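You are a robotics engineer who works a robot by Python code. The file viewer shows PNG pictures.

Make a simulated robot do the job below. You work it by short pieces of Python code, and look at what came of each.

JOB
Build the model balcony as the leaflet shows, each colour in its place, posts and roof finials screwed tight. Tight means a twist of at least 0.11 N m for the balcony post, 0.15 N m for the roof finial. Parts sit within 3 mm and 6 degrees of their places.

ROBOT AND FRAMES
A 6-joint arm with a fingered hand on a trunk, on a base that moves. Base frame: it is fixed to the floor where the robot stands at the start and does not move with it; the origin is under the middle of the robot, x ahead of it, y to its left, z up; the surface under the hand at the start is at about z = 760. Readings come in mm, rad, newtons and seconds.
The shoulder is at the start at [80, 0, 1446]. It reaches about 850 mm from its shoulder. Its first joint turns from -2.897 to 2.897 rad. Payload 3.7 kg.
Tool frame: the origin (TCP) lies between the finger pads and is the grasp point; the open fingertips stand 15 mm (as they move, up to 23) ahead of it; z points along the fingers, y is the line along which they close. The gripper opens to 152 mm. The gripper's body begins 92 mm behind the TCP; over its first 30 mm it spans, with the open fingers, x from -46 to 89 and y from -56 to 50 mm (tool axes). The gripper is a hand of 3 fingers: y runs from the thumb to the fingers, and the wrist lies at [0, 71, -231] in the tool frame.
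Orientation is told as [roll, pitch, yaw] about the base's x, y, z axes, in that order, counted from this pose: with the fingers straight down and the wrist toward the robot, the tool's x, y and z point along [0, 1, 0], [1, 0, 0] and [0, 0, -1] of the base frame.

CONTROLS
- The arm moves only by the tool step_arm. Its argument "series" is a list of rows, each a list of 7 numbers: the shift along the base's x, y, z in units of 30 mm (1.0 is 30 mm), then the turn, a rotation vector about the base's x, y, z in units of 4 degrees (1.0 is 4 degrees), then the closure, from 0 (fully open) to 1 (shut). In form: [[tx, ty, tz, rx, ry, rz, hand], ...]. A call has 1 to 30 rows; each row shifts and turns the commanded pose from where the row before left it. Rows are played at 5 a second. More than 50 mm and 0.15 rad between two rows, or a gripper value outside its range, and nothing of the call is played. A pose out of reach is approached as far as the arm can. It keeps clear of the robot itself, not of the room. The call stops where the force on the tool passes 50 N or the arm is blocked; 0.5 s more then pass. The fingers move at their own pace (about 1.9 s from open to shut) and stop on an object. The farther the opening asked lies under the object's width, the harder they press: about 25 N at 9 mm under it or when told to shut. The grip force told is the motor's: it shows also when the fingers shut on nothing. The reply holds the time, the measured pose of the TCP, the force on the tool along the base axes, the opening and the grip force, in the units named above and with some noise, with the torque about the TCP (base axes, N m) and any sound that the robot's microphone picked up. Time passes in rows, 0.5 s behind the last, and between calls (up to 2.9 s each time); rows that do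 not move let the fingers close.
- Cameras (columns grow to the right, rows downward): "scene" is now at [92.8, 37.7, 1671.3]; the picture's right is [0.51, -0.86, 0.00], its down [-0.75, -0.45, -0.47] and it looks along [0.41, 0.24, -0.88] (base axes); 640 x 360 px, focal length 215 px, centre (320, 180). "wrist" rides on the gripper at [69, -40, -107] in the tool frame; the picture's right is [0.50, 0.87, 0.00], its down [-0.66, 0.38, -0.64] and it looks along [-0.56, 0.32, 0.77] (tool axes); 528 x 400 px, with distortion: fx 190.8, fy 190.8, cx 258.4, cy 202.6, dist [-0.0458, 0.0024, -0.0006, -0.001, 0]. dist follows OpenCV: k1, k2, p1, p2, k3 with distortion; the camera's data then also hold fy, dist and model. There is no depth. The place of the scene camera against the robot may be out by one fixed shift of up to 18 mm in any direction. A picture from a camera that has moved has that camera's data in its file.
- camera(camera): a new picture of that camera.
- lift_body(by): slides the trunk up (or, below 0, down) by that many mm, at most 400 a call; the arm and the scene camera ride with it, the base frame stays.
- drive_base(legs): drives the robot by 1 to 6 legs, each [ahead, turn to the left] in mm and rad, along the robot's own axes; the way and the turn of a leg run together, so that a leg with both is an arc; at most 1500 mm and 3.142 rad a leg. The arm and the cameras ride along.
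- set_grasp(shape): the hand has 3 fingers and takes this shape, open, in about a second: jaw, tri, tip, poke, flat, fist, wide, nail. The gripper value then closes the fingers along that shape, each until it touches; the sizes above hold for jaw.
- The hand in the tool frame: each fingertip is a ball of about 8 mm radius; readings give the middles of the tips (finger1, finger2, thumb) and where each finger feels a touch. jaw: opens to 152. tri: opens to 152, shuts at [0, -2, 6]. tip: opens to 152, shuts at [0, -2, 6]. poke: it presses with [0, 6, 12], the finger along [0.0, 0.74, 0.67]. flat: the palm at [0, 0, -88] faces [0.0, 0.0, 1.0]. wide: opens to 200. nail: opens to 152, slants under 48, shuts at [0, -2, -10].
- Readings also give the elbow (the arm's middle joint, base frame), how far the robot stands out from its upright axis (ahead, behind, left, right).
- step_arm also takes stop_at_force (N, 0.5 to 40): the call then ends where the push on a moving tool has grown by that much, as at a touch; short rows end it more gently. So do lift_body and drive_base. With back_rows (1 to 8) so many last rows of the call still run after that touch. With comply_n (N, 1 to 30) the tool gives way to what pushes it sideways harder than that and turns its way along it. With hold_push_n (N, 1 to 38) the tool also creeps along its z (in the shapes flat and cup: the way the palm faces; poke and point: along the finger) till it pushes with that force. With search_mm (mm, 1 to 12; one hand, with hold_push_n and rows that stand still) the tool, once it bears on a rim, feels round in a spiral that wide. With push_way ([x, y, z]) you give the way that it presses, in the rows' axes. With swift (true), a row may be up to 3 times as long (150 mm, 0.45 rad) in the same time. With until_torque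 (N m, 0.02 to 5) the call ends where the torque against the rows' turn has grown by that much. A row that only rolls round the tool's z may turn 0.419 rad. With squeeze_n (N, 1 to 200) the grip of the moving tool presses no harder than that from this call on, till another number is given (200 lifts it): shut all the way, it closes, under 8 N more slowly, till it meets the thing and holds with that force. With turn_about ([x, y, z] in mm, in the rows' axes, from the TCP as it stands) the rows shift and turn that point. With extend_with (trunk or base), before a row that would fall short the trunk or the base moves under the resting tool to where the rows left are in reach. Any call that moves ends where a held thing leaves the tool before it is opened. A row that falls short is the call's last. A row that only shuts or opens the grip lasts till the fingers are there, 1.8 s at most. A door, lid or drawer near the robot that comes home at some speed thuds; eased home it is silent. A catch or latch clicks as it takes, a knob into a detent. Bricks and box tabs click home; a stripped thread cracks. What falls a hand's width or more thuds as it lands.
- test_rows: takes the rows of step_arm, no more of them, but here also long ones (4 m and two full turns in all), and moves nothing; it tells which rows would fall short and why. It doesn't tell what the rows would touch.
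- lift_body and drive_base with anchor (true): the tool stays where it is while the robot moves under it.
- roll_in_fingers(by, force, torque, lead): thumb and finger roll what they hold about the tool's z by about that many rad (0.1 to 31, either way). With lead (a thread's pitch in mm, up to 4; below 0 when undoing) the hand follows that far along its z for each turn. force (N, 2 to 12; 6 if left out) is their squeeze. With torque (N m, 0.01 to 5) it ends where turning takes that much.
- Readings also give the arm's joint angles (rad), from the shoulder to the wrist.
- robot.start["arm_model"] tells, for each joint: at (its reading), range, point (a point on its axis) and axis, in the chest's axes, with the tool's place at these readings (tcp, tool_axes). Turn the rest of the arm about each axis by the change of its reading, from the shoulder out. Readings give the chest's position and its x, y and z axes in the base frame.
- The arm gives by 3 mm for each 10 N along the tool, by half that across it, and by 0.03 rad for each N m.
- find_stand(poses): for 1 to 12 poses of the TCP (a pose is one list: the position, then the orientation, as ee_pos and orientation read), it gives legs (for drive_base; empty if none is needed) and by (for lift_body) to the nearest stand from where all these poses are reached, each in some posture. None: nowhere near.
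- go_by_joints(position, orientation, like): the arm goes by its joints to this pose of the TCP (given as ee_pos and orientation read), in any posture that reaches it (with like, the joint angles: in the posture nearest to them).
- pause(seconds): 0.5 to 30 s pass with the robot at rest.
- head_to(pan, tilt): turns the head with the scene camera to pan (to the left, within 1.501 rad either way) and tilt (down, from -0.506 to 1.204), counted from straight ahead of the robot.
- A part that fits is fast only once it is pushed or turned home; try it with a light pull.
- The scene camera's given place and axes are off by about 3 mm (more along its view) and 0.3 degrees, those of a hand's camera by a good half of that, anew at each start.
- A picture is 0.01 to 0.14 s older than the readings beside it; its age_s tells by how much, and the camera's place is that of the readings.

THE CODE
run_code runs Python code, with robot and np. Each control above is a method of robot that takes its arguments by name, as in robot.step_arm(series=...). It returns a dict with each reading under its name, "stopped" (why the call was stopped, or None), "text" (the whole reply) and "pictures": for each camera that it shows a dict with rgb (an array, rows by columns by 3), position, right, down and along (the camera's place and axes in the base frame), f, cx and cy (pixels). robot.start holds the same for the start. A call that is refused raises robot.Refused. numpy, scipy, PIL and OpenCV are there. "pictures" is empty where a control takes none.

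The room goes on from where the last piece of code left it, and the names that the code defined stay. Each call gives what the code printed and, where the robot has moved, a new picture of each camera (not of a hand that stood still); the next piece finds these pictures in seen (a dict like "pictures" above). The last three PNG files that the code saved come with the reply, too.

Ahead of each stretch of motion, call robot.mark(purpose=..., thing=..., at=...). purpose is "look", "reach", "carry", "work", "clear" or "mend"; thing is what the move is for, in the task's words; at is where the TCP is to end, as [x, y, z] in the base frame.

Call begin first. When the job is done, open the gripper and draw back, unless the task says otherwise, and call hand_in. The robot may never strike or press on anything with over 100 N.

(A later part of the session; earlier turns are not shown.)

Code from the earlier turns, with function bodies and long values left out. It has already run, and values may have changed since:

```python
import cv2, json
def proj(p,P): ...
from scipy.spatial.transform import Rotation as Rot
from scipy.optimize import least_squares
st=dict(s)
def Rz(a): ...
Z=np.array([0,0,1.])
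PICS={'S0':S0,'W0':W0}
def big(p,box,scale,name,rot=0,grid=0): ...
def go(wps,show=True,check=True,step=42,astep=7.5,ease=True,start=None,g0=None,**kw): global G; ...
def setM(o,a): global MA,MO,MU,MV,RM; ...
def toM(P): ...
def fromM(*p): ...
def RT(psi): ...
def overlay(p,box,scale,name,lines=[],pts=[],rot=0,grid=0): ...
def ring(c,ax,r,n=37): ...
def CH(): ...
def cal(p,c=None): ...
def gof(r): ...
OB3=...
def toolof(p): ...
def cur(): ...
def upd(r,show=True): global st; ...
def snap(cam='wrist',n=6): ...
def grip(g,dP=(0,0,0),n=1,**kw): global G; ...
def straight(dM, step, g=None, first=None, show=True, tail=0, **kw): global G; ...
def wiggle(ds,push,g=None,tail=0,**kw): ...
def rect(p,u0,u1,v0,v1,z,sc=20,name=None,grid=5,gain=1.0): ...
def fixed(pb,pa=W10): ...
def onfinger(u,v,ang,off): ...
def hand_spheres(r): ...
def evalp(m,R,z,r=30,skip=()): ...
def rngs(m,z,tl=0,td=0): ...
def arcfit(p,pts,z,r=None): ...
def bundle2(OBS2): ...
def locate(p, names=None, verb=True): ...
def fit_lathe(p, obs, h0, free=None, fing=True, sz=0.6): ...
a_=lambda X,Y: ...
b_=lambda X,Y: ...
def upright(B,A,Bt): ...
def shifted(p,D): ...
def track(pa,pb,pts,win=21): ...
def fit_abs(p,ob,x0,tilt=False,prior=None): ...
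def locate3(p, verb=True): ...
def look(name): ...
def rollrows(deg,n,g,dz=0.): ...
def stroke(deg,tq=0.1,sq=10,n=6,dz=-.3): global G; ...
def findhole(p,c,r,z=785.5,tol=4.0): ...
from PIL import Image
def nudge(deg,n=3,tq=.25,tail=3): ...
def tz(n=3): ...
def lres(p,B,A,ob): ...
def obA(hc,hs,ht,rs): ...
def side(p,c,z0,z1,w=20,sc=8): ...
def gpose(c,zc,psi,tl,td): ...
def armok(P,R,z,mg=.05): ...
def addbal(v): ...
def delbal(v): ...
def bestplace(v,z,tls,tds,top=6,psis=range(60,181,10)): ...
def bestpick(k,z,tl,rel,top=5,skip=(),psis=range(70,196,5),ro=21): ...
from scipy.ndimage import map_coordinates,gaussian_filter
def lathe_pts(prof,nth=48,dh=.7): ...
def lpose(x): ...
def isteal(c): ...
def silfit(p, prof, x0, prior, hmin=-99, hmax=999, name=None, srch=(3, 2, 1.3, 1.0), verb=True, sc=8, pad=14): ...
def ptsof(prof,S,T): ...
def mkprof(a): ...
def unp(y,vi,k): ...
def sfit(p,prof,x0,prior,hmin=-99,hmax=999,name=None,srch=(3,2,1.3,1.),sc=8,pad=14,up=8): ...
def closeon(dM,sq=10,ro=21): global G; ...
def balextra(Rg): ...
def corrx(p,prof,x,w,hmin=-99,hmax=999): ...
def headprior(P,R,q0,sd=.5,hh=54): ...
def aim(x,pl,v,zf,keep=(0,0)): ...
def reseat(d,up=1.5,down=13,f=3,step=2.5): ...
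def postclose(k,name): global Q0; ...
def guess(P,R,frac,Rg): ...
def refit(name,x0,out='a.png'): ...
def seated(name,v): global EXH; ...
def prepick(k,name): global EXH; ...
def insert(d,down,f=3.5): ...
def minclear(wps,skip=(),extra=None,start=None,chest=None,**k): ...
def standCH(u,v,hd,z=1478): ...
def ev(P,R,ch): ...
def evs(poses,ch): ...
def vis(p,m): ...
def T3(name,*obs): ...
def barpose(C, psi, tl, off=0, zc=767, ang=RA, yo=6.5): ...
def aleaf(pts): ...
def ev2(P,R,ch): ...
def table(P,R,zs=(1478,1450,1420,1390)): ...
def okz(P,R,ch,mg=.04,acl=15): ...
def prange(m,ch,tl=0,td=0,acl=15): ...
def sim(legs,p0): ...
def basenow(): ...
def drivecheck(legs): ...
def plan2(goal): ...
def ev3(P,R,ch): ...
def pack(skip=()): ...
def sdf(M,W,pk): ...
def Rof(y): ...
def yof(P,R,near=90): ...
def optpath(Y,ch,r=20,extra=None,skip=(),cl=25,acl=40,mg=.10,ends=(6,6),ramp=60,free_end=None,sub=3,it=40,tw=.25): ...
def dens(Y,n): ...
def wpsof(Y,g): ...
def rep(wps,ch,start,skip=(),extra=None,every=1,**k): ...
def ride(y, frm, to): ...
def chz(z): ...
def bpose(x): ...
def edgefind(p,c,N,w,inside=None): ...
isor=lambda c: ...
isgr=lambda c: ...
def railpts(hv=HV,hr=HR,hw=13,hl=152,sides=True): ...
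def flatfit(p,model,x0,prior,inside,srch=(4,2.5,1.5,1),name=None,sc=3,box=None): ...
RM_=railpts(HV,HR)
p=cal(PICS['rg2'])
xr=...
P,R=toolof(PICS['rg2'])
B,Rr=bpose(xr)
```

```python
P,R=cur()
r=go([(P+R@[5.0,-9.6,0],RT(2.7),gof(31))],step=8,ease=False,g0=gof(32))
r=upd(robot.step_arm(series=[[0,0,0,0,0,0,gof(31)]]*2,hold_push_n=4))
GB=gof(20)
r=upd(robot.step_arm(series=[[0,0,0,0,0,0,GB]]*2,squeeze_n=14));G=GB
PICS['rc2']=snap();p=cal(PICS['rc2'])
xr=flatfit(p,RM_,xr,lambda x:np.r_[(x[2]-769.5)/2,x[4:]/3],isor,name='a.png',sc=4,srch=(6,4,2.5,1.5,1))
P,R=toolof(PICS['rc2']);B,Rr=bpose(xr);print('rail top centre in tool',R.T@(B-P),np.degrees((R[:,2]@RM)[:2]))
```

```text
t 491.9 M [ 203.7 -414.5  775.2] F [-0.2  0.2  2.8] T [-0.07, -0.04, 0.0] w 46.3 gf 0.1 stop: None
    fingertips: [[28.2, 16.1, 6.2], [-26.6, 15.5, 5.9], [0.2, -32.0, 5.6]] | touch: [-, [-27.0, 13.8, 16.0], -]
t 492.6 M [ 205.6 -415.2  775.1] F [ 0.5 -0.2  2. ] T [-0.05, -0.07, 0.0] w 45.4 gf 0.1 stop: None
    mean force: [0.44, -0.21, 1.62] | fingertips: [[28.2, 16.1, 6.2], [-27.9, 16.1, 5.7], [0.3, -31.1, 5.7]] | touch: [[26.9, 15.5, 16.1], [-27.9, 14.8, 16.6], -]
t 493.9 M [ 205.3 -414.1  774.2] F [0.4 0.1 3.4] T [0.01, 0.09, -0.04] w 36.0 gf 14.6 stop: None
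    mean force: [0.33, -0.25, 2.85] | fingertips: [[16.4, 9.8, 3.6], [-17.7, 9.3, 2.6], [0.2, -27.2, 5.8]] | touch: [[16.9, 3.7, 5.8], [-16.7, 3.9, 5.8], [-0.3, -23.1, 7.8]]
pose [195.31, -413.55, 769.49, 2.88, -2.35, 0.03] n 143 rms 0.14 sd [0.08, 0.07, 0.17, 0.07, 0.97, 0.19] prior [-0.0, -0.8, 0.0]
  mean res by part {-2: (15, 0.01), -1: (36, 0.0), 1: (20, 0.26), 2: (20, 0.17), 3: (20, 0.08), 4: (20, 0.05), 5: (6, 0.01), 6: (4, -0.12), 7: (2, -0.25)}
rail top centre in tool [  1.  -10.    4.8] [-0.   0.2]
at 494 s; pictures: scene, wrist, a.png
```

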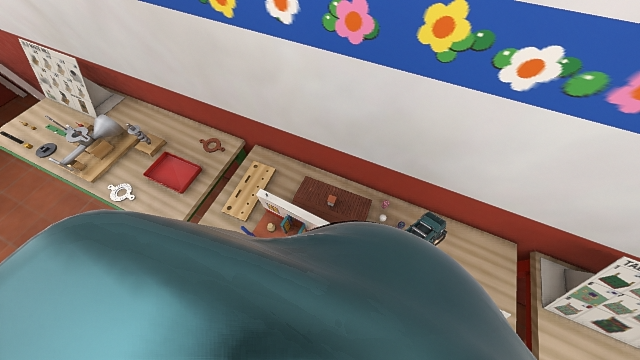

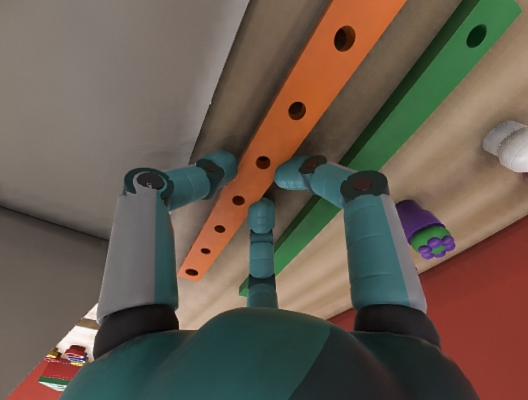

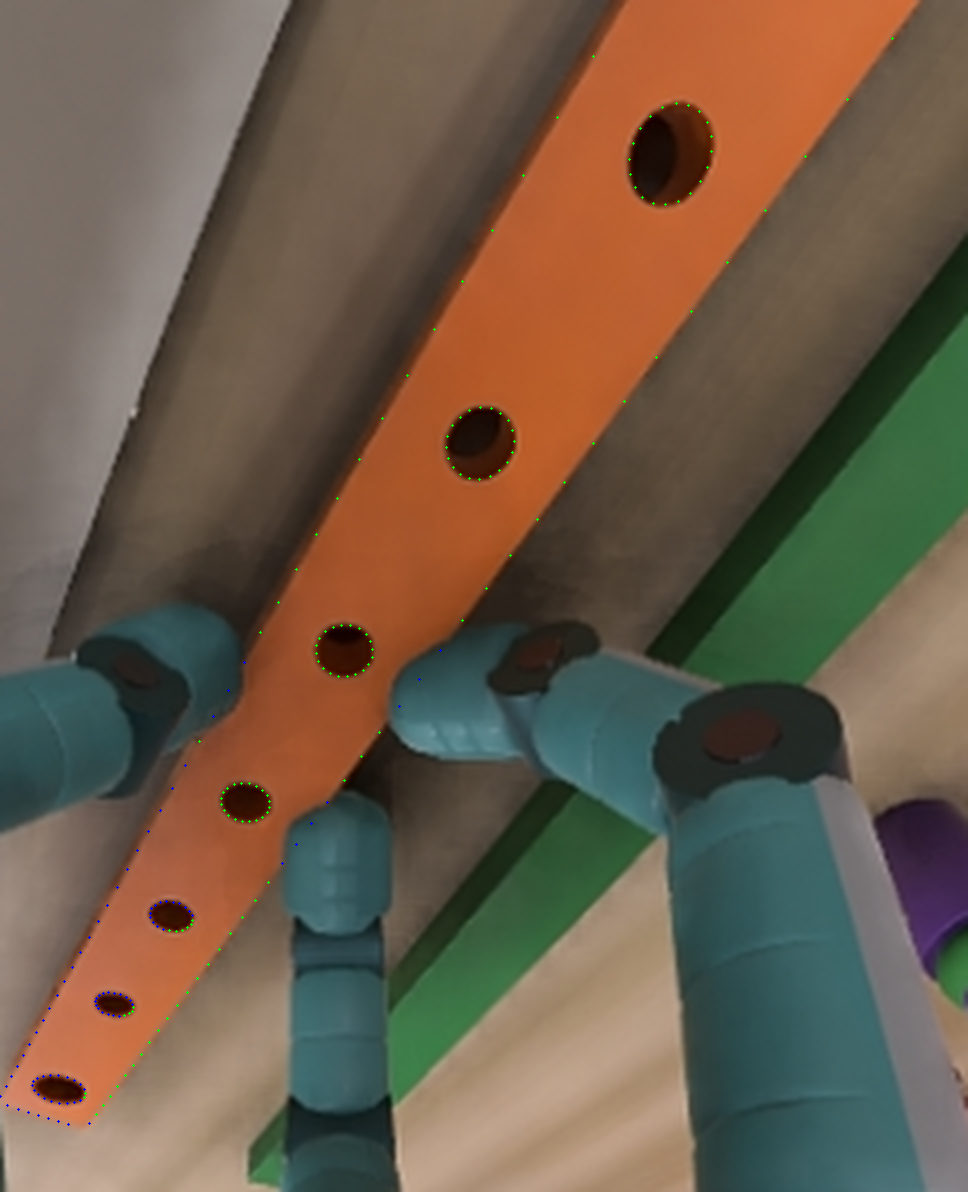

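```python
robot.mark(purpose='carry',thing='handrail',at=fromM(-8,0,852).round().tolist())
r=upd(robot.lift_body(by=38));print(st['chest position'],st['trunk travel left (down, up)'])
PICS['rl3']=snap();p=cal(PICS['rl3'])
xr=flatfit(p,RM_,xr+[0,0,36,0,0,0],lambda x:np.r_[(x[2]-805)/5,x[4:]/10],isor,name='a.png',sc=4,srch=(10,6,4,2.5,1.5,1))
P,R=toolof(PICS['rl3']);B,Rr=bpose(xr);print('rail top centre in tool',R.T@(B-P))
```

```text
t 495.0 M [ 205.4 -414.5  811.4] F [ 0.1 -0.6 -0.3] T [0.01, 0.02, -0.01] w 35.7 gf 13.8 stop: None
    fingertips: [[16.0, 8.3, 4.6], [-16.0, 9.5, 3.7], [0.2, -27.2, 5.8]] | touch: [[16.9, 3.6, 5.8], [-17.0, 3.7, 5.2], [-0.4, -22.2, 6.0]]
[441.8, -118.7, 1479.0] [-840.0, 0.0]
pose [195.37, -413.94, 806.47, 2.75, -2.41, 0.23] n 152 rms 0.15 sd [0.07, 0.07, 0.16, 0.06, 0.97, 0.15] prior [0.3, -0.2, 0.0]
  mean res by part {-2: (18, -0.02), -1: (36, 0.02), 1: (20, 0.26), 2: (20, 0.19), 3: (20, 0.09), 4: (20, 0.04), 5: (8, 0.07), 6: (7, -0.09), 7: (3, -0.12)}
rail top centre in tool [  1.  -10.    4.9]
at 495 s; pictures: scene, wrist, a.png
```

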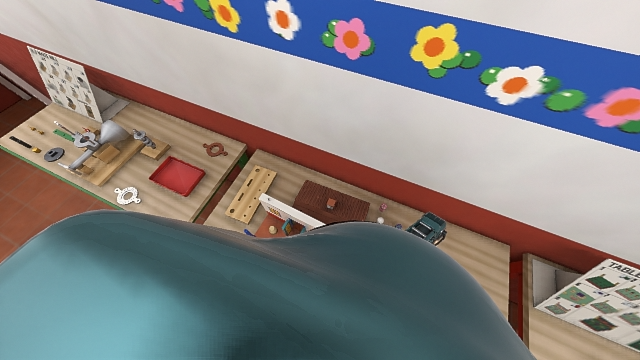

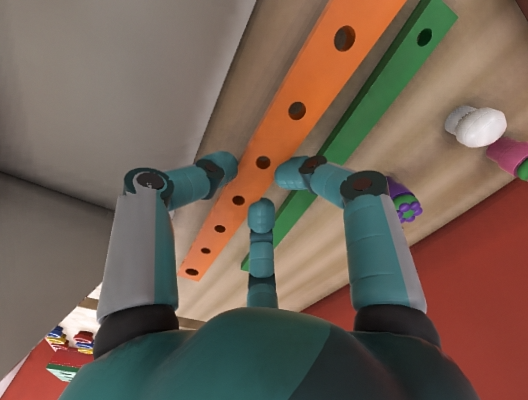

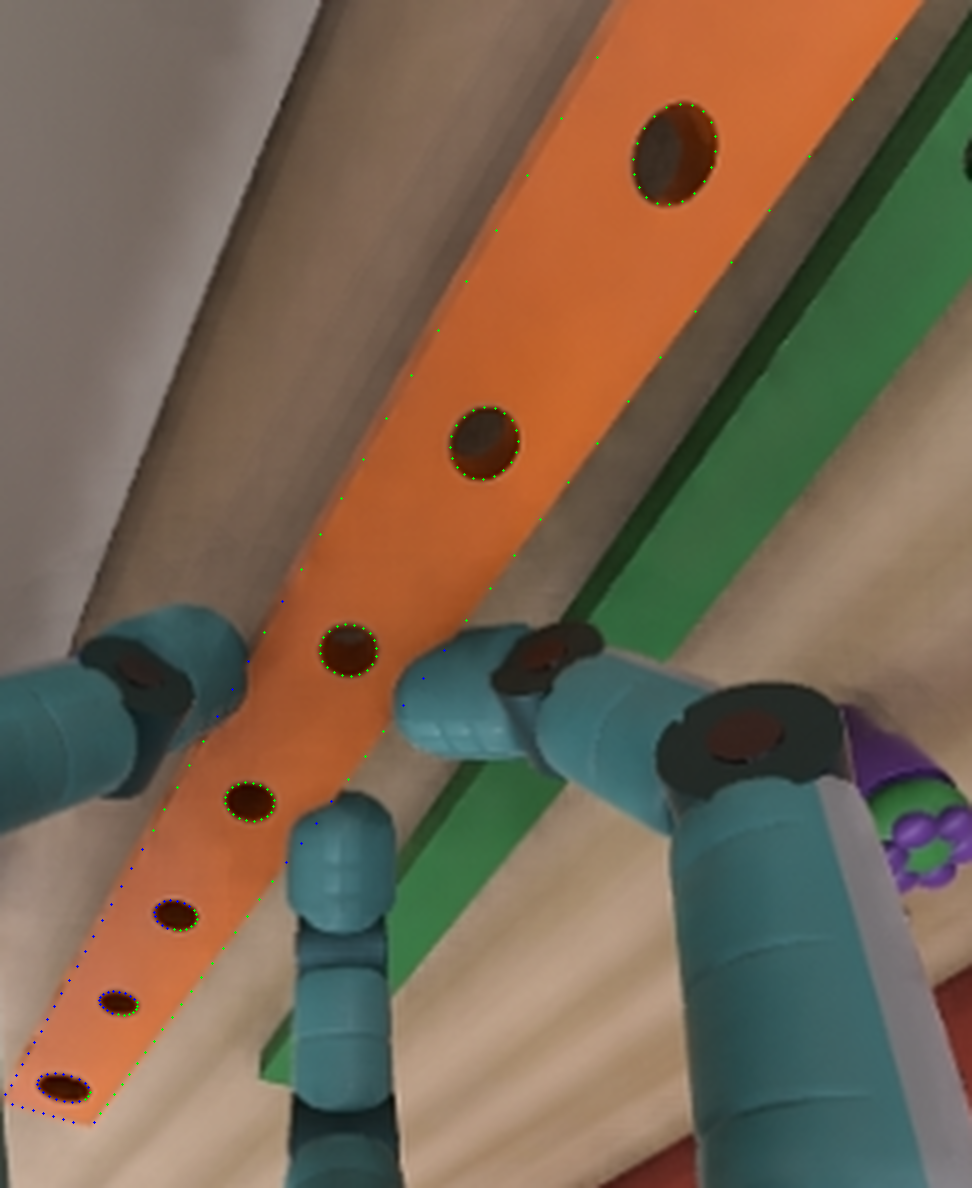

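```python
QR=R.T@(B-P);RRt=R.T@Rr
OB3.pop('rail')
exR=np.array([[*(QR+RRt@[0,v,-5]),14] for v in np.linspace(-146,146,14)])
def railpose(m,yaw=180,Q=None,Rt_=None):
    Q=QR if Q is None else Q;Rt_=RRt if Rt_ is None else Rt_
    Rw=RM@Rz(yaw);Rn=Rw@Rt_.T;return fromM(m)-Rn@Q,Rn
RRt0=R.T@bpose(np.r_[xr[:4],-1,xr[5]])[1]
Ph,Rh=railpose((0,0,982),180,QR,RRt0);yh=yof(Ph,Rh,180);print(yh,ev3(Ph,Rh,CH()))
P,R=cur();ys=yof(P,R,0)
Y=dens([ys,[250,-405,880,8,12,0],[310,-330,980,25,32,0],[270,-150,1050,70,32,15],[130,-30,1050,130,12,18],[15,0,1015,175,2,5],yh],11)
Yc=optpath(Y,CH(),r=22,extra=exR,ends=(14,0),mg=.09,cl=32,ramp=70,it=60)
wps=wpsof(Yc[1:],GB);rep(wps,CH(),None,extra=exR,astep=7.5)
```

```text
[-10.1   1.  986.8 180.    0.9  -0. ] 0.08/e83/l151
cost 20.0 in 24 s
0 [213, -405, 821, 6, 2, 1] lim 0.21 dq 0.00 e223 (66, 'leaf') [(25, 'wedge4', 'f2_1'), (26, 'wedge3', 'f2_1')]
1 [227, -386, 840, 12, 6, 3] lim 0.16 dq 0.23 e201 (65, 'leaf') [(40, 'wedge4', 'f2_1'), (41, 'roof', 'held')]
2 [240, -367, 860, 18, 10, 5] lim 0.12 dq 0.18 e184 (67, 'leaf') [(45, 'leaf', 'cam'), (53, 'wedge8', 'cam')]
3 [253, -346, 881, 24, 14, 7] lim 0.10 dq 0.16 e169 (73, 'leaf') [(38, 'leaf', 'cam'), (57, 'wall', 'held')]
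4 [265, -325, 903, 30, 18, 9] lim 0.10 dq 0.15 e154 (79, 'leaf') [(34, 'leaf', 'cam'), (47, 'wall', 'held')]
5 [276, -302, 926, 35, 22, 12] lim 0.10 dq 0.13 e142 (87, 'leaf') [(33, 'leaf', 'cam'), (40, 'wall', 'held')]
6 [286, -278, 953, 41, 26, 15] lim 0.10 dq 0.13 e131 (96, 'leaf') [(37, 'leaf', 'cam'), (37, 'wall', 'held')]
7 [291, -252, 985, 46, 31, 18] lim 0.09 dq 0.15 e118 (107, 'leaf') [(36, 'wall', 'held'), (44, 'leaf', 'cam')]
8 [292, -223, 1017, 51, 34, 21] lim 0.09 dq 0.13 e106 (119, 'leaf') [(35, 'room', 'held'), (35, 'wall', 'held')]
9 [288, -192, 1047, 58, 36, 24] lim 0.08 dq 0.13 e96 (131, 'leaf') [(29, 'room', 'held'), (36, 'wsR', 'held')]
10 [275, -161, 1070, 65, 38, 27] lim 0.09 dq 0.11 e81 (144, 'leaf') [(32, 'room', 'held'), (38, 'wall', 'held')]
11 [259, -136, 1078, 73, 36, 29] lim 0.08 dq 0.11 e72 (153, 'leaf') [(35, 'wall', 'held'), (35, 'wsR', 'held')]
12 [240, -115, 1084, 81, 33, 30] lim 0.08 dq 0.11 e62 (159, 'postR') [(35, 'wall', 'held'), (38, 'wsR', 'held')]
13 [224, -98, 1083, 88, 30, 30] lim 0.08 dq 0.11 e58 (162, 'postR') [(34, 'wall', 'held'), (36, 'wsR', 'held')]
14 [210, -84, 1077, 95, 27, 29] lim 0.08 dq 0.11 e56 (165, 'postR') [(35, 'wsR', 'held'), (36, 'wall', 'held')]
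15 [196, -72, 1070, 102, 24, 27] lim 0.09 dq 0.10 e56 (167, 'postR') [(33, 'wsR', 'held'), (35, 'wall', 'held')]
16 [183, -62, 1064, 109, 21, 26] lim 0.09 dq 0.09 e57 (168, 'postR') [(33, 'wsR', 'held'), (36, 'wall', 'held')]
17 [171, -54, 1058, 116, 18, 23] lim 0.09 dq 0.08 e59 (168, 'postR') [(34, 'wsR', 'held'), (37, 'wall', 'held')]
18 [159, -46, 1051, 123, 15, 21] lim 0.10 dq 0.08 e61 (168, 'postR') [(35, 'wsR', 'held'), (38, 'wall', 'held')]
19 [146, -39, 1046, 129, 13, 19] lim 0.10 dq 0.07 e63 (167, 'postR') [(34, 'postR', 'held'), (37, 'wsR', 'held')]
20 [133, -33, 1041, 136, 10, 17] lim 0.10 dq 0.08 e65 (165, 'leaf') [(33, 'postR', 'held'), (40, 'wsR', 'held')]
21 [120, -26, 1037, 143, 8, 14] lim 0.11 dq 0.07 e67 (163, 'leaf') [(34, 'postR', 'held'), (44, 'wall', 'held')]
22 [106, -21, 1031, 150, 6, 12] lim 0.11 dq 0.07 e69 (162, 'leaf') [(36, 'postR', 'held'), (46, 'wall', 'held')]
23 [90, -16, 1026, 157, 4, 9] lim 0.13 dq 0.07 e70 (162, 'leaf') [(37, 'postR', 'held'), (47, 'wall', 'held')]
24 [71, -13, 1019, 163, 3, 7] lim 0.13 dq 0.08 e71 (161, 'leaf') [(33, 'wsL', 'held'), (37, 'postR', 'held')]
25 [46, -8, 1010, 170, 2, 4] lim 0.13 dq 0.12 e75 (159, 'leaf') [(30, 'postR', 'held'), (40, 'wsL', 'held')]
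26 [9, -2, 995, 177, 1, 1] lim 0.10 dq 0.17 e80 (154, 'leaf') [(13, 'postR', 'held'), (25, 'postL', 'held')]
27 [-10, 1, 987, 180, 1, 0] lim 0.08 dq 0.08 e83 (151, 'leaf') [(7, 'postR', 'held'), (8, 'postL', 'held')]
at 495 s; pictures: none, as the robot has not moved
```

```python
r=go(wps,astep=7.5)
print(st['chest position'])
PICS['rp']=snap();p=cal(PICS['rp'])
Image.fromarray(p['rgb']).resize((1320,1000),Image.LANCZOS).save('a.png')
```

```text
t 501.1 M [-10.9   2.1 986.7] F [-0.1  0.5 -1.2] T [-0.0, -0.01, -0.02] w 35.3 gf 14.3 stop: None
    fingertips: [[14.4, 9.1, 2.9], [-15.4, 8.3, 3.4], [0.7, -28.2, 6.0]] | touch: [[14.7, 3.1, 6.4], [-14.7, 2.7, 7.0], [0.1, -23.1, 5.9]]
[441.2, -117.9, 1479.2]
at 501 s; pictures: scene, wrist, a.png
```

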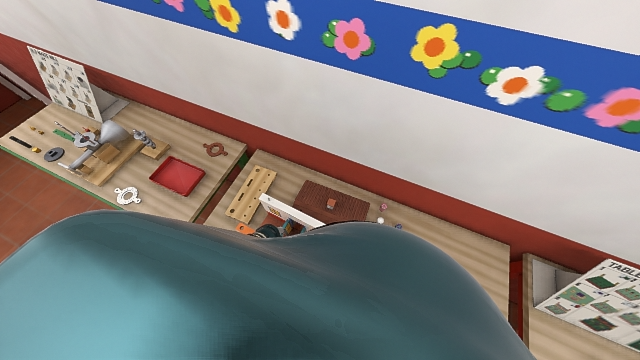

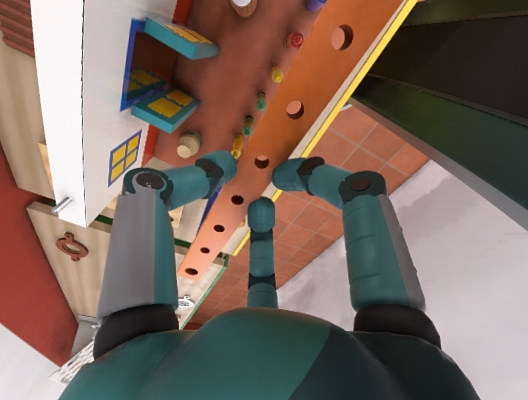

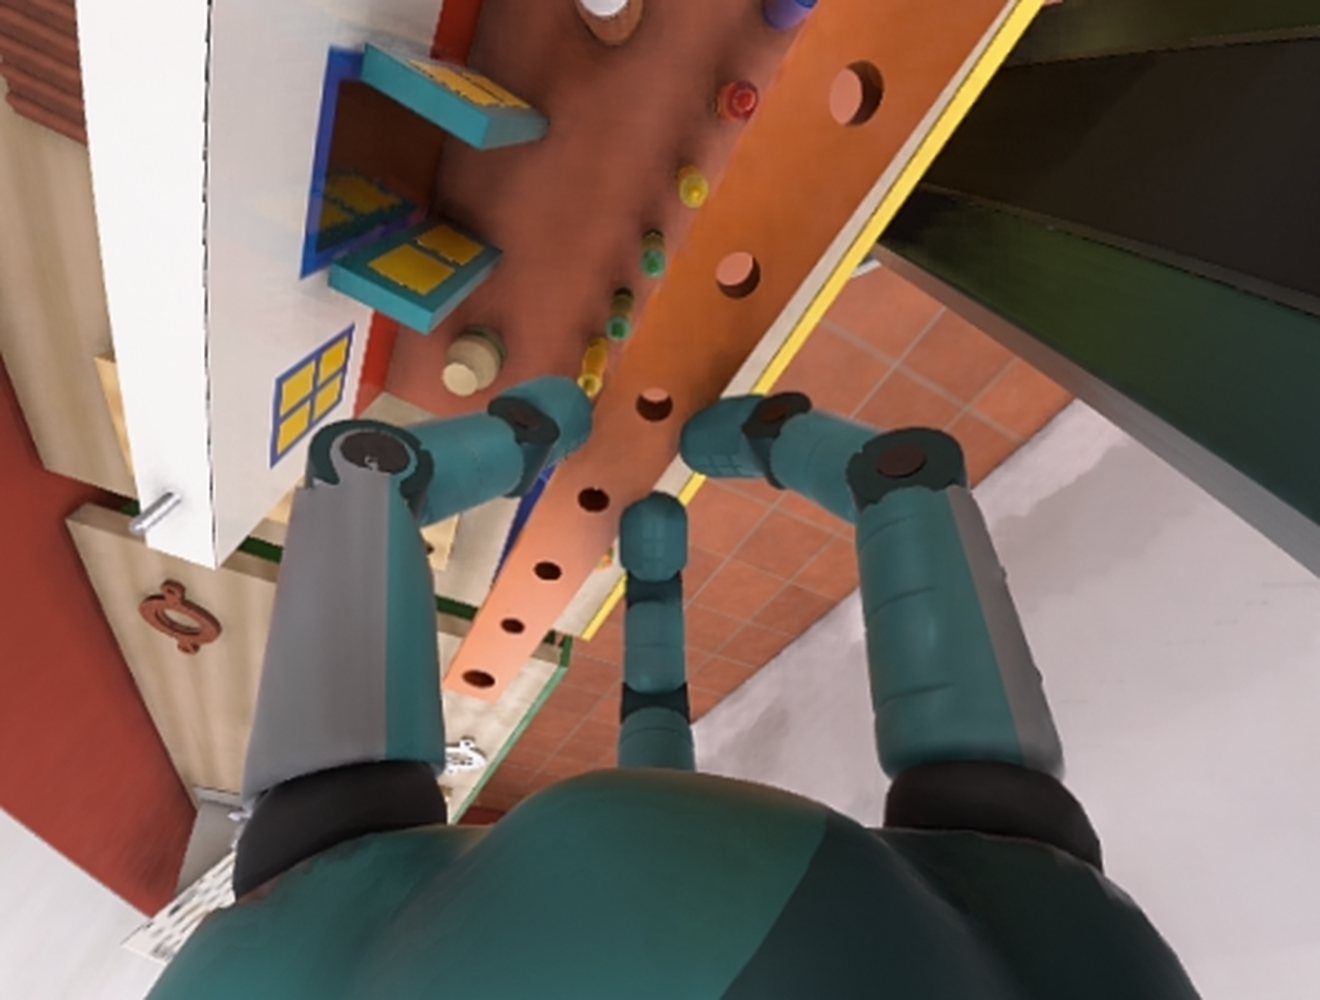

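```python
def wallrect(q,u=119.3,sc=3):
    vs=np.arange(175,-175,-1/sc);zs=np.arange(990,775,-1/sc);X=fromM(0,0,0)+np.stack(np.broadcast_arrays(u,vs[None,:],zs[:,None]),-1)@RM.T
    uv=np.nan_to_num(proj(q,X.reshape(-1,3)),nan=-9).reshape(len(zs),len(vs),2).astype(np.float32)
    a=np.ascontiguousarray(cv2.remap(q['rgb'],uv[...,0],uv[...,1],cv2.INTER_CUBIC))
    for v in range(-160,161,20):x=int((175-v)*sc);cv2.line(a,(x,0),(x,8),(255,255,0),1);cv2.putText(a,str(v),(x-12,20),0,.4,(255,255,0),1)
    for z in range(780,990,20):y=int((990-z)*sc);cv2.line(a,(0,y),(8,y),(255,255,0),1);cv2.putText(a,str(z),(10,y+4),0,.4,(255,255,0),1)
    return a
LOC={k:locate3(cal(PICS[k]),False) for k in ('pa','pb','pc','p2s','p2t','p2u','p2v','p2w','p2x','b1h','b1i','b6h','b6i','b2i','b2j','b3i','b3j','b4i','b4j')}
Image.fromarray(np.vstack([wallrect(LOC['b4i']),wallrect(LOC['p2x'])])).save('a.png')
Image.fromarray(wallrect(p)).save('b.png')
```

```text
at 501 s; pictures: a.png, b.png
```

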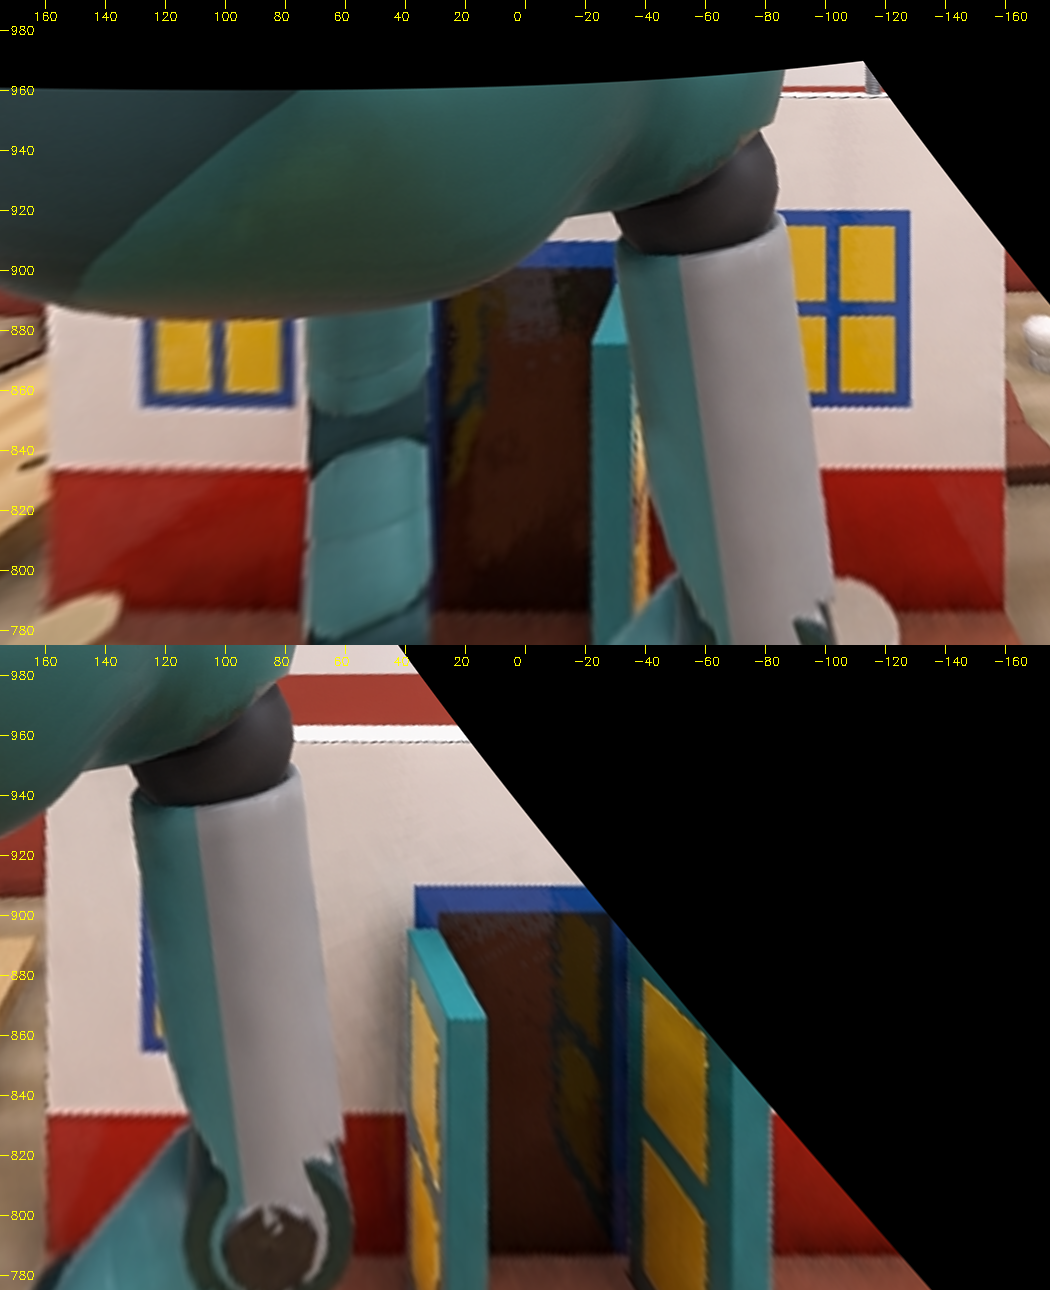

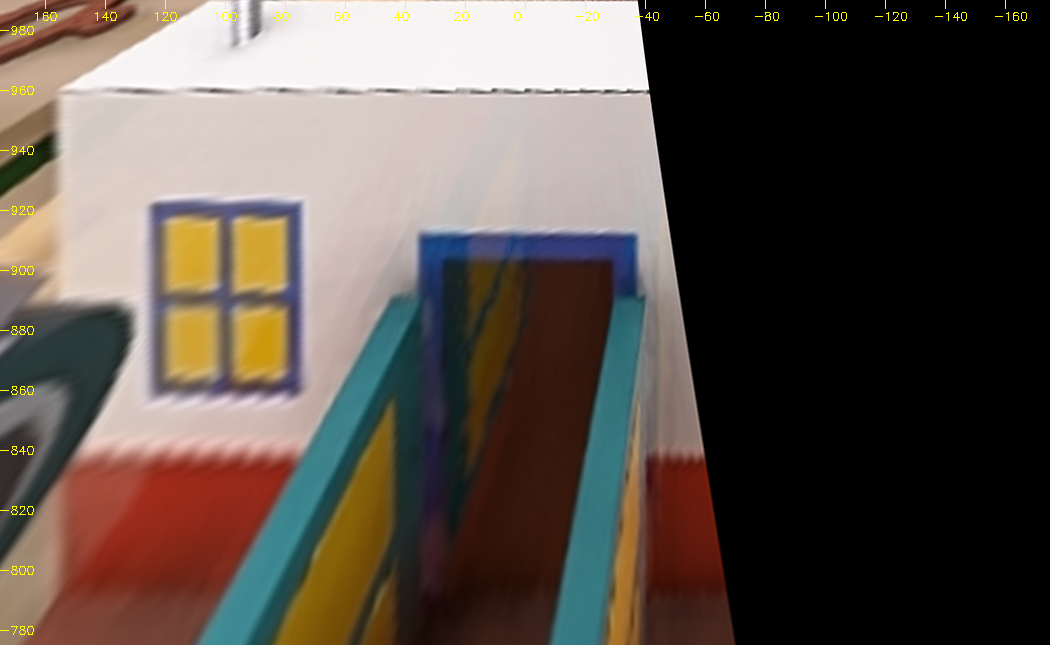

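```python
WN=['uw','zt','ub','hw','wo','wi','wz0','wz1','dv','dz','pz','v0','yaw']
W0=np.array([119.3,957.7,141,160,128,77,854.5,920,36.5,910,833.5,0,0.])
def wlines(w,top=True):
    uw,zt,ub,hw,wo,wi,z0,z1,dv,dz,pz,v0,yw=w;L=[]
    for s in(1,-1):
        L+=[((uw,s*wo,z0),(uw,s*wo,z1)),((uw,s*wi,z0),(uw,s*wi,z1)),((uw,s*wi,z0),(uw,s*wo,z0)),((uw,s*wi,z1),(uw,s*wo,z1)),((uw,s*hw,790),(uw,s*hw,zt-3)),((uw,s*dv,898),(uw,s*dv,dz)),((uw,s*50,pz),(uw,s*(hw-3),pz)),((uw,s*hw,zt),(ub,s*hw,zt))]
    L+=[((uw,-dv,dz),(uw,dv,dz)),((uw,-hw,zt),(uw,hw,zt)),((ub,-hw,zt),(ub,hw,zt))]
    L=np.array(L,float);L[...,0]-=np.radians(yw)*L[...,1];L[...,1]+=v0;return L
_L=wlines(W0);WI=np.concatenate([[i]*max(2,int(np.linalg.norm(l[1]-l[0])/5)) for i,l in enumerate(_L)]);WT=np.concatenate([np.linspace(.1,.9,max(2,int(np.linalg.norm(l[1]-l[0])/5))) for l in _L])
def wpts(w):
    L=wlines(w);A=L[WI,0]+(L[WI,1]-L[WI,0])*WT[:,None];D=L[WI,1]-L[WI,0];D/=np.linalg.norm(D,axis=1)[:,None];o=fromM(0,0,0);return o+A@RM.T,D@RM.T
def mkcam(p,x):
    q=cal(p,np.r_[0,0,0,x[3:6]]);q['position']=q['position']+RM@x[:3];return q
def visible(q,X):
    d=X-q['position'];return (d@q['along'])>.5*np.linalg.norm(d,axis=1)
def isgrey(c): return (np.abs(c[...,0]-c[...,2])<.13*c[...,0])&(c[...,0]<165)
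def wmeas(q,w,win,useI=None):
    X,D=wpts(w);c=np.nan_to_num(proj(q,X),nan=-9);T=np.nan_to_num(proj(q,X+.3*D),nan=-9)-c;T/=np.linalg.norm(T,axis=1)[:,None]+1e-9;N=np.c_[T[:,1],-T[:,0]]
    tg,ok=edgefind(q,c,N,win);raw=q['rgb'].astype(float);sam=lambda pts:np.stack([map_coordinates(raw[...,k],[pts[...,1],pts[...,0]],order=1,mode='nearest') for k in range(3)],-1)
    a,b=sam(tg+2*N),sam(tg-2*N);bad=lambda c:((c[...,1]>1.2*c[...,0])&(c[...,1]>.85*c[...,2]))|isgrey(c)
    white=lambda c:(c.min(-1)>135)
    ok&=visible(q,X)&~bad(a)&~bad(b)&(white(a)|white(b))
    if useI is not None:ok&=np.isin(WI,useI)
    return ok,tg,N
def wres(q,w,m):
    ok,tg,N=m;return ((proj(q,wpts(w)[0][ok])-tg[ok])*N[ok]).sum(1)
names=list(LOC);y=np.r_[W0,np.zeros(6*len(names))];nw=len(W0)
for win in (2.5,1.5,1.2):
    MS=[wmeas(mkcam(LOC[k],y[nw+6*i:nw+6*i+6]),y[:nw],win) for i,k in enumerate(names)]
    f=lambda y:np.r_[np.concatenate([wres(mkcam(LOC[k],y[nw+6*i:nw+6*i+6]),y[:nw],MS[i]) for i,k in enumerate(names)])/.8,(y[:nw]-W0)/3,(y[nw:].reshape(-1,6)/[.35,.35,.5,.08,.08,.08]).ravel()]
    o=least_squares(f,y,loss='soft_l1',f_scale=.5,max_nfev=12);y=o.x
WP=y[:nw].copy();print(dict(zip(WN,np.round(WP,2).tolist())));print([int(m[0].sum()) for m in MS]);print(np.round(y[nw:].reshape(-1,6).std(0),2),np.round(y[nw:].reshape(-1,6).mean(0),2),np.median(np.abs(o.fun[:-len(y)]))*.8)
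```

```text
{'uw': 118.94, 'zt': 958.1, 'ub': 145.87, 'hw': 159.56, 'wo': 128.05, 'wi': 76.72, 'wz0': 854.65, 'wz1': 920.21, 'dv': 37.03, 'dz': 909.92, 'pz': 834.07, 'v0': -0.05, 'yaw': -0.02}
[111, 157, 123, 93, 72, 70, 80, 60, 85, 105, 86, 101, 75, 97, 62, 114, 74, 115, 93]
[0.1 0.1 0.1 0.  0.  0. ] [-0. -0. -0. -0.  0.  0.] 0.09855747945711166
at 501 s; pictures: none, as the robot has not moved
```

```python
def wloc(p,name=None,wins=(5,3,2,1.2),extra=None,x0=None,sr=.1,box=(0,0,528,400),sc=2.5,useI=None):
    x=np.zeros(6) if x0 is None else np.array(x0,float)
    for win in wins:
        m=wmeas(mkcam(p,x),WP,win,useI)
        f=lambda x:np.r_[wres(mkcam(p,x),WP,m)/.6,x[:3]/2.5,x[3:]/sr,extra(mkcam(p,x)) if extra else []]
        o=least_squares(f,x,loss='soft_l1',f_scale=.6);x=o.x
    sd=np.sqrt(np.diag(np.linalg.inv(o.jac.T@o.jac)));q=mkcam(p,x);q['corr']=x[:3];q['x']=x
    print('cam corr',np.round(x,2).tolist(),'n',m[0].sum(),'med px %.2f'%(np.median(np.abs(o.fun[:m[0].sum()]))*.6),'sd',np.round(sd,2).tolist())
    if name:
        X=wpts(WP)[0];L=[ring(fromM(0,v,z),Z,r_) for v in(90,54,18,-18,-54,-90) for z,r_ in((785.5,6.2),(844.3,6.3),(854.4,1.4))]+[ring(fromM(0,s*134.8,z),Z,r_) for s in(1,-1) for z,r_ in((785.5,10),(844.3,10),(946.4,5.9),(956,2))]
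        L=[l for l in L if visible(q,l).all()];overlay(q,box,sc,name,L,list(X[m[0]]))
    return q
q=wloc(p,'a.png',sr=.25)
def rfit(q,pic,name=None,srch=(5,3,2,1.2)):
    P,R=toolof(pic);Rc=np.array([q['right'],q['down'],q['along']]).T@np.linalg.inv(np.array([cal(pic)['right'],cal(pic)['down'],cal(pic)['along']]).T)
    R2=Rc@R;P2=q['position']+Rc@(P-cal(pic)['position'])
    x0=np.r_[toM(P2+R2@QR),Rot.from_matrix(RM.T@R2@RRt).as_euler('ZYX',degrees=True)]
    x=flatfit(q,RM_,x0,lambda x:np.r_[(x[2]-x0[2])/2,(x[4]-x0[4])/2],isor,name=name,srch=srch)
    B,Rr=bpose(x);print('holes',toM(B+Rr@[0,-135,0]),toM(B+Rr@[0,135,0]),'in tool',R2.T@(B-P2));return x
xr=rfit(q,PICS['rp'],'b.png')
```

```text
cam corr [-2.19, -0.3, -0.01, 0.1, -0.04, -0.13] n 163 med px 0.11 sd [0.49, 0.81, 0.48, 0.15, 0.06, 0.14]
pose [-2.27, 1.13, 980.01, -179.39, -1.86, 1.35] n 80 rms 0.37 sd [0.16, 0.08, 0.24, 0.12, 1.24, 0.15] prior [-0.9, -0.4]
  mean res by part {-4: (4, -0.25), -2: (6, -0.57), -1: (14, 0.09), 1: (20, 0.14), 2: (20, 0.2), 3: (13, 0.02), 6: (1, -0.45), 7: (2, -0.49)}
holes [ -3.8 136.1 976.8] [  -0.7 -133.8  983.2] in tool [  0.7 -10.5   6.7]
at 501 s; pictures: a.png, b.png
```

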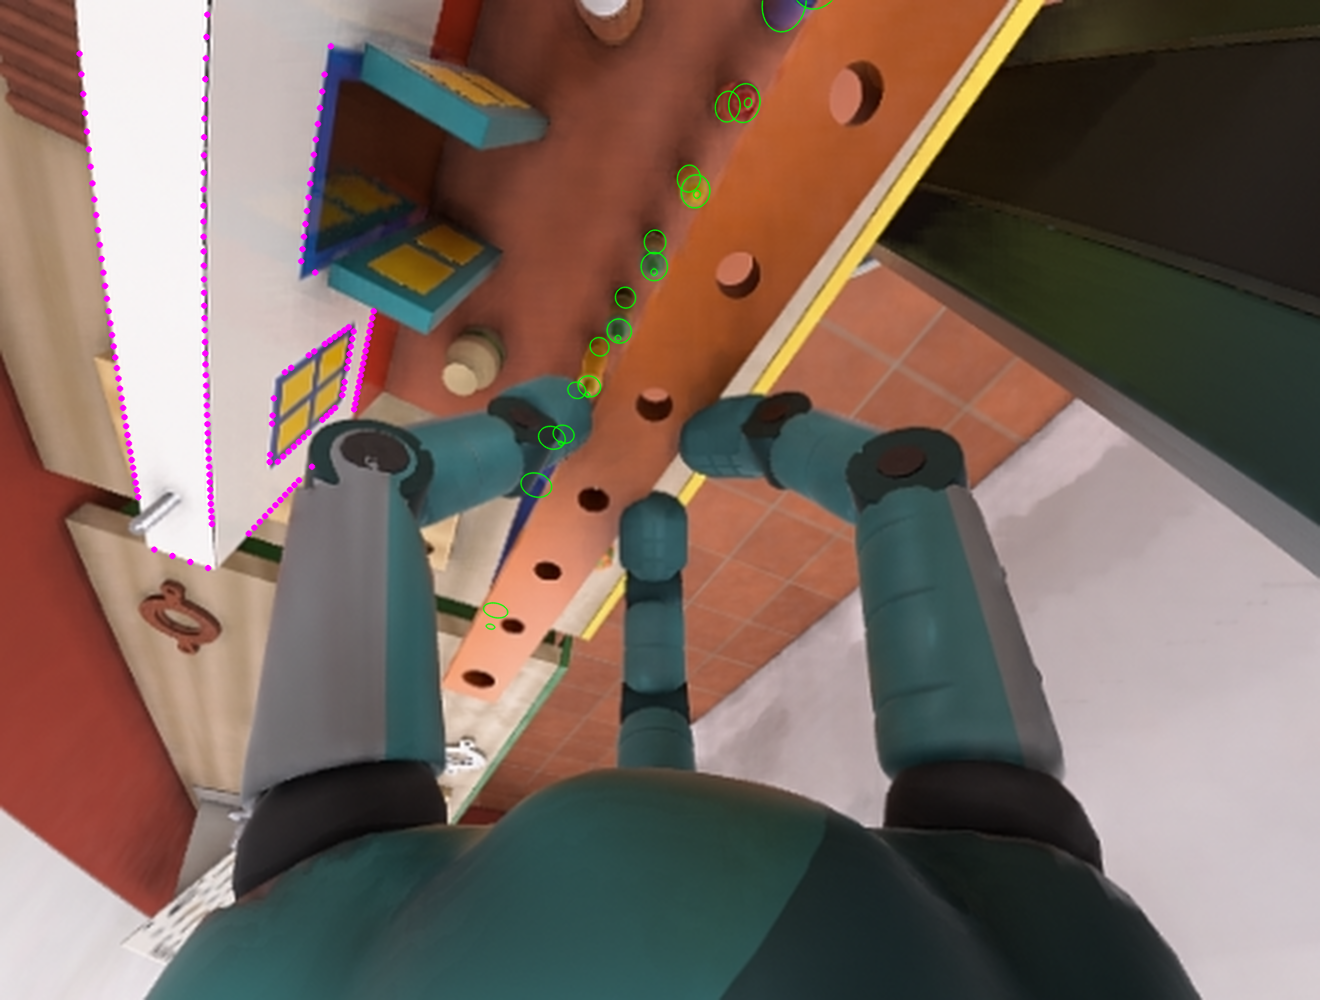

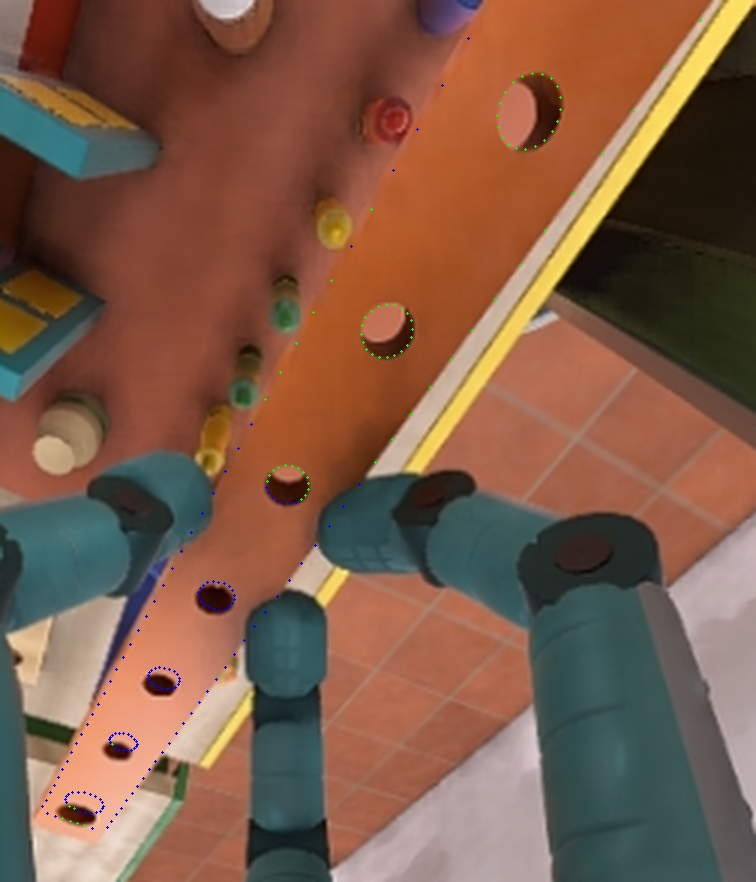

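```python
isor=lambda c:(c[...,0]>1.25*c[...,1])&(c[...,0]>1.5*c[...,2])&(c[...,0]>70)
big(q,(225,0,335,165),7,'a.png',0,10)
xr=rfit(q,PICS['rp'],'b.png')
```

```text
pose [-1.8, 0.95, 981.71, -179.81, -1.92, -0.3] n 207 rms 0.32 sd [0.06, 0.07, 0.14, 0.04, 0.91, 0.08] prior [-0.0, -0.4]
  mean res by part {-4: (7, -0.05), -2: (24, -0.51), -1: (37, 0.01), 1: (20, 0.22), 2: (19, 0.26), 3: (20, 0.08), 4: (20, 0.01), 5: (20, -0.0), 6: (20, -0.08), 7: (20, -0.15)}
holes [ -2.2 135.9 982.4] [  -1.4 -134.   981. ] in tool [  0.8 -11.    5. ]
at 501 s; pictures: a.png, b.png
```

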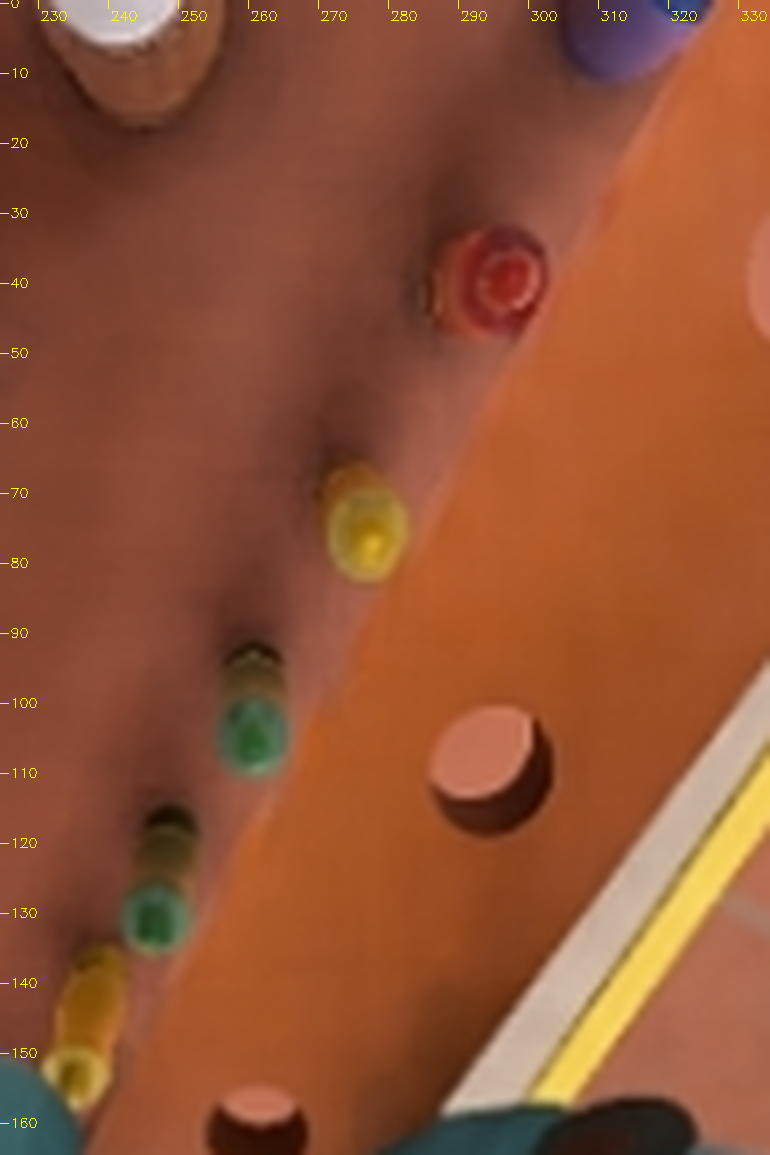

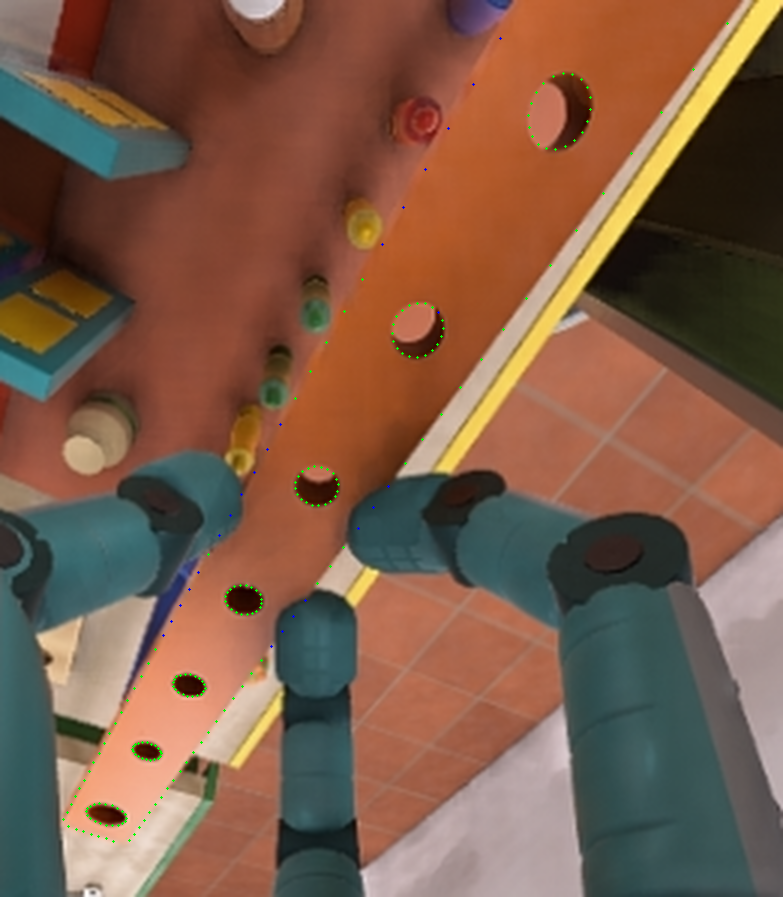

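```python
HP=[(-90,(295.9,39.5)),(-54,(277.0,75.7)),(-18,(260.7,104.6)),(18,(247.0,130.8)),(54,(235.6,153.2))]
def exh(q): return np.concatenate([(proj(q,fromM(0,v,844.3))[0]-uv)/.45 for v,uv in HP])
q=wloc(p,None,sr=.3,extra=exh);print(np.round(exh(q)*.45,1))
xr=rfit(q,PICS['rp'])
```

```text
cam corr [-2.58, 0.81, 0.79, 0.28, -0.03, 0.11] n 166 med px 0.11 sd [0.49, 0.65, 0.44, 0.15, 0.06, 0.12]
[ 0.8  0.7  0.3 -0.1  0.3  1.1  0.1  0.8 -0.4  0.6]
pose [-2.08, 1.71, 982.26, 180.0, -1.95, -0.07] n 207 rms 0.32 sd [0.06, 0.07, 0.14, 0.04, 0.91, 0.08] prior [-0.0, -0.4]
  mean res by part {-4: (7, -0.05), -2: (24, -0.51), -1: (37, 0.01), 1: (20, 0.22), 2: (19, 0.26), 3: (20, 0.08), 4: (20, 0.01), 5: (20, -0.0), 6: (20, -0.08), 7: (20, -0.15)}
holes [ -2.1 136.7 982.4] [  -2.1 -133.3  982.1] in tool [  0.8 -11.    5. ]
at 501 s; pictures: none, as the robot has not moved
```

```python
P,R=cur()
r=go([(P+RM@[2.0,-1.4,-12],R,GB)],step=8)
r=straight([0,0,-11.5],3,stop_at_force=1.5)
PICS['rp2']=snap();p=cal(PICS['rp2'])
q=wloc(p,'a.png',sr=.2,x0=[-2,0,0,0,0,0]);xr=rfit(q,PICS['rp2'])
big(q,(165,235,225,295),14,'b.png',0,5)
```

```text
t 502.2 M [ -8.4  -0.9 974.9] F [-0.1  0.3 -0.5] T [0.0, 0.01, -0.03] w 35.3 gf 14.2 stop: None
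    fingertips: [[14.4, 9.1, 2.9], [-15.4, 8.3, 3.4], [0.7, -28.2, 6.0]] | touch: [[14.3, 3.4, 6.6], [-15.0, 3.1, 6.9], [0.3, -22.4, 5.4]]
t 503.5 M [ -8.3   0.1 963.5] F [-0.2  0.1 -1. ] T [-0.0, 0.02, -0.07] w 34.6 gf 14.1 stop: None
    fingertips: [[14.4, 9.1, 2.9], [-15.4, 8.3, 3.4], [0.7, -28.2, 6.0]] | touch: [[14.7, 2.5, 5.8], [-15.0, 2.7, 5.3], [-0.3, -23.0, 5.9]]
cam corr [-2.01, 0.0, -0.92, 0.1, 0.01, -0.24] n 155 med px 0.10 sd [0.45, 0.58, 0.43, 0.13, 0.06, 0.12]
pose [0.7, -0.88, 957.37, 180.1, -2.08, 0.05] n 208 rms 0.33 sd [0.06, 0.07, 0.14, 0.04, 0.95, 0.08] prior [-0.2, -0.5]
  mean res by part {-4: (7, -0.01), -2: (27, -0.41), -1: (35, -0.01), 1: (20, 0.17), 2: (19, 0.23), 3: (20, 0.08), 4: (20, 0.03), 5: (20, 0.01), 6: (20, -0.12), 7: (20, -0.16)}
holes [  0.5 134.1 957.2] [   0.9 -135.9  957.5] in tool [  0.8 -10.8   5.3]
at 503 s; pictures: scene, wrist, a.png, b.png
```

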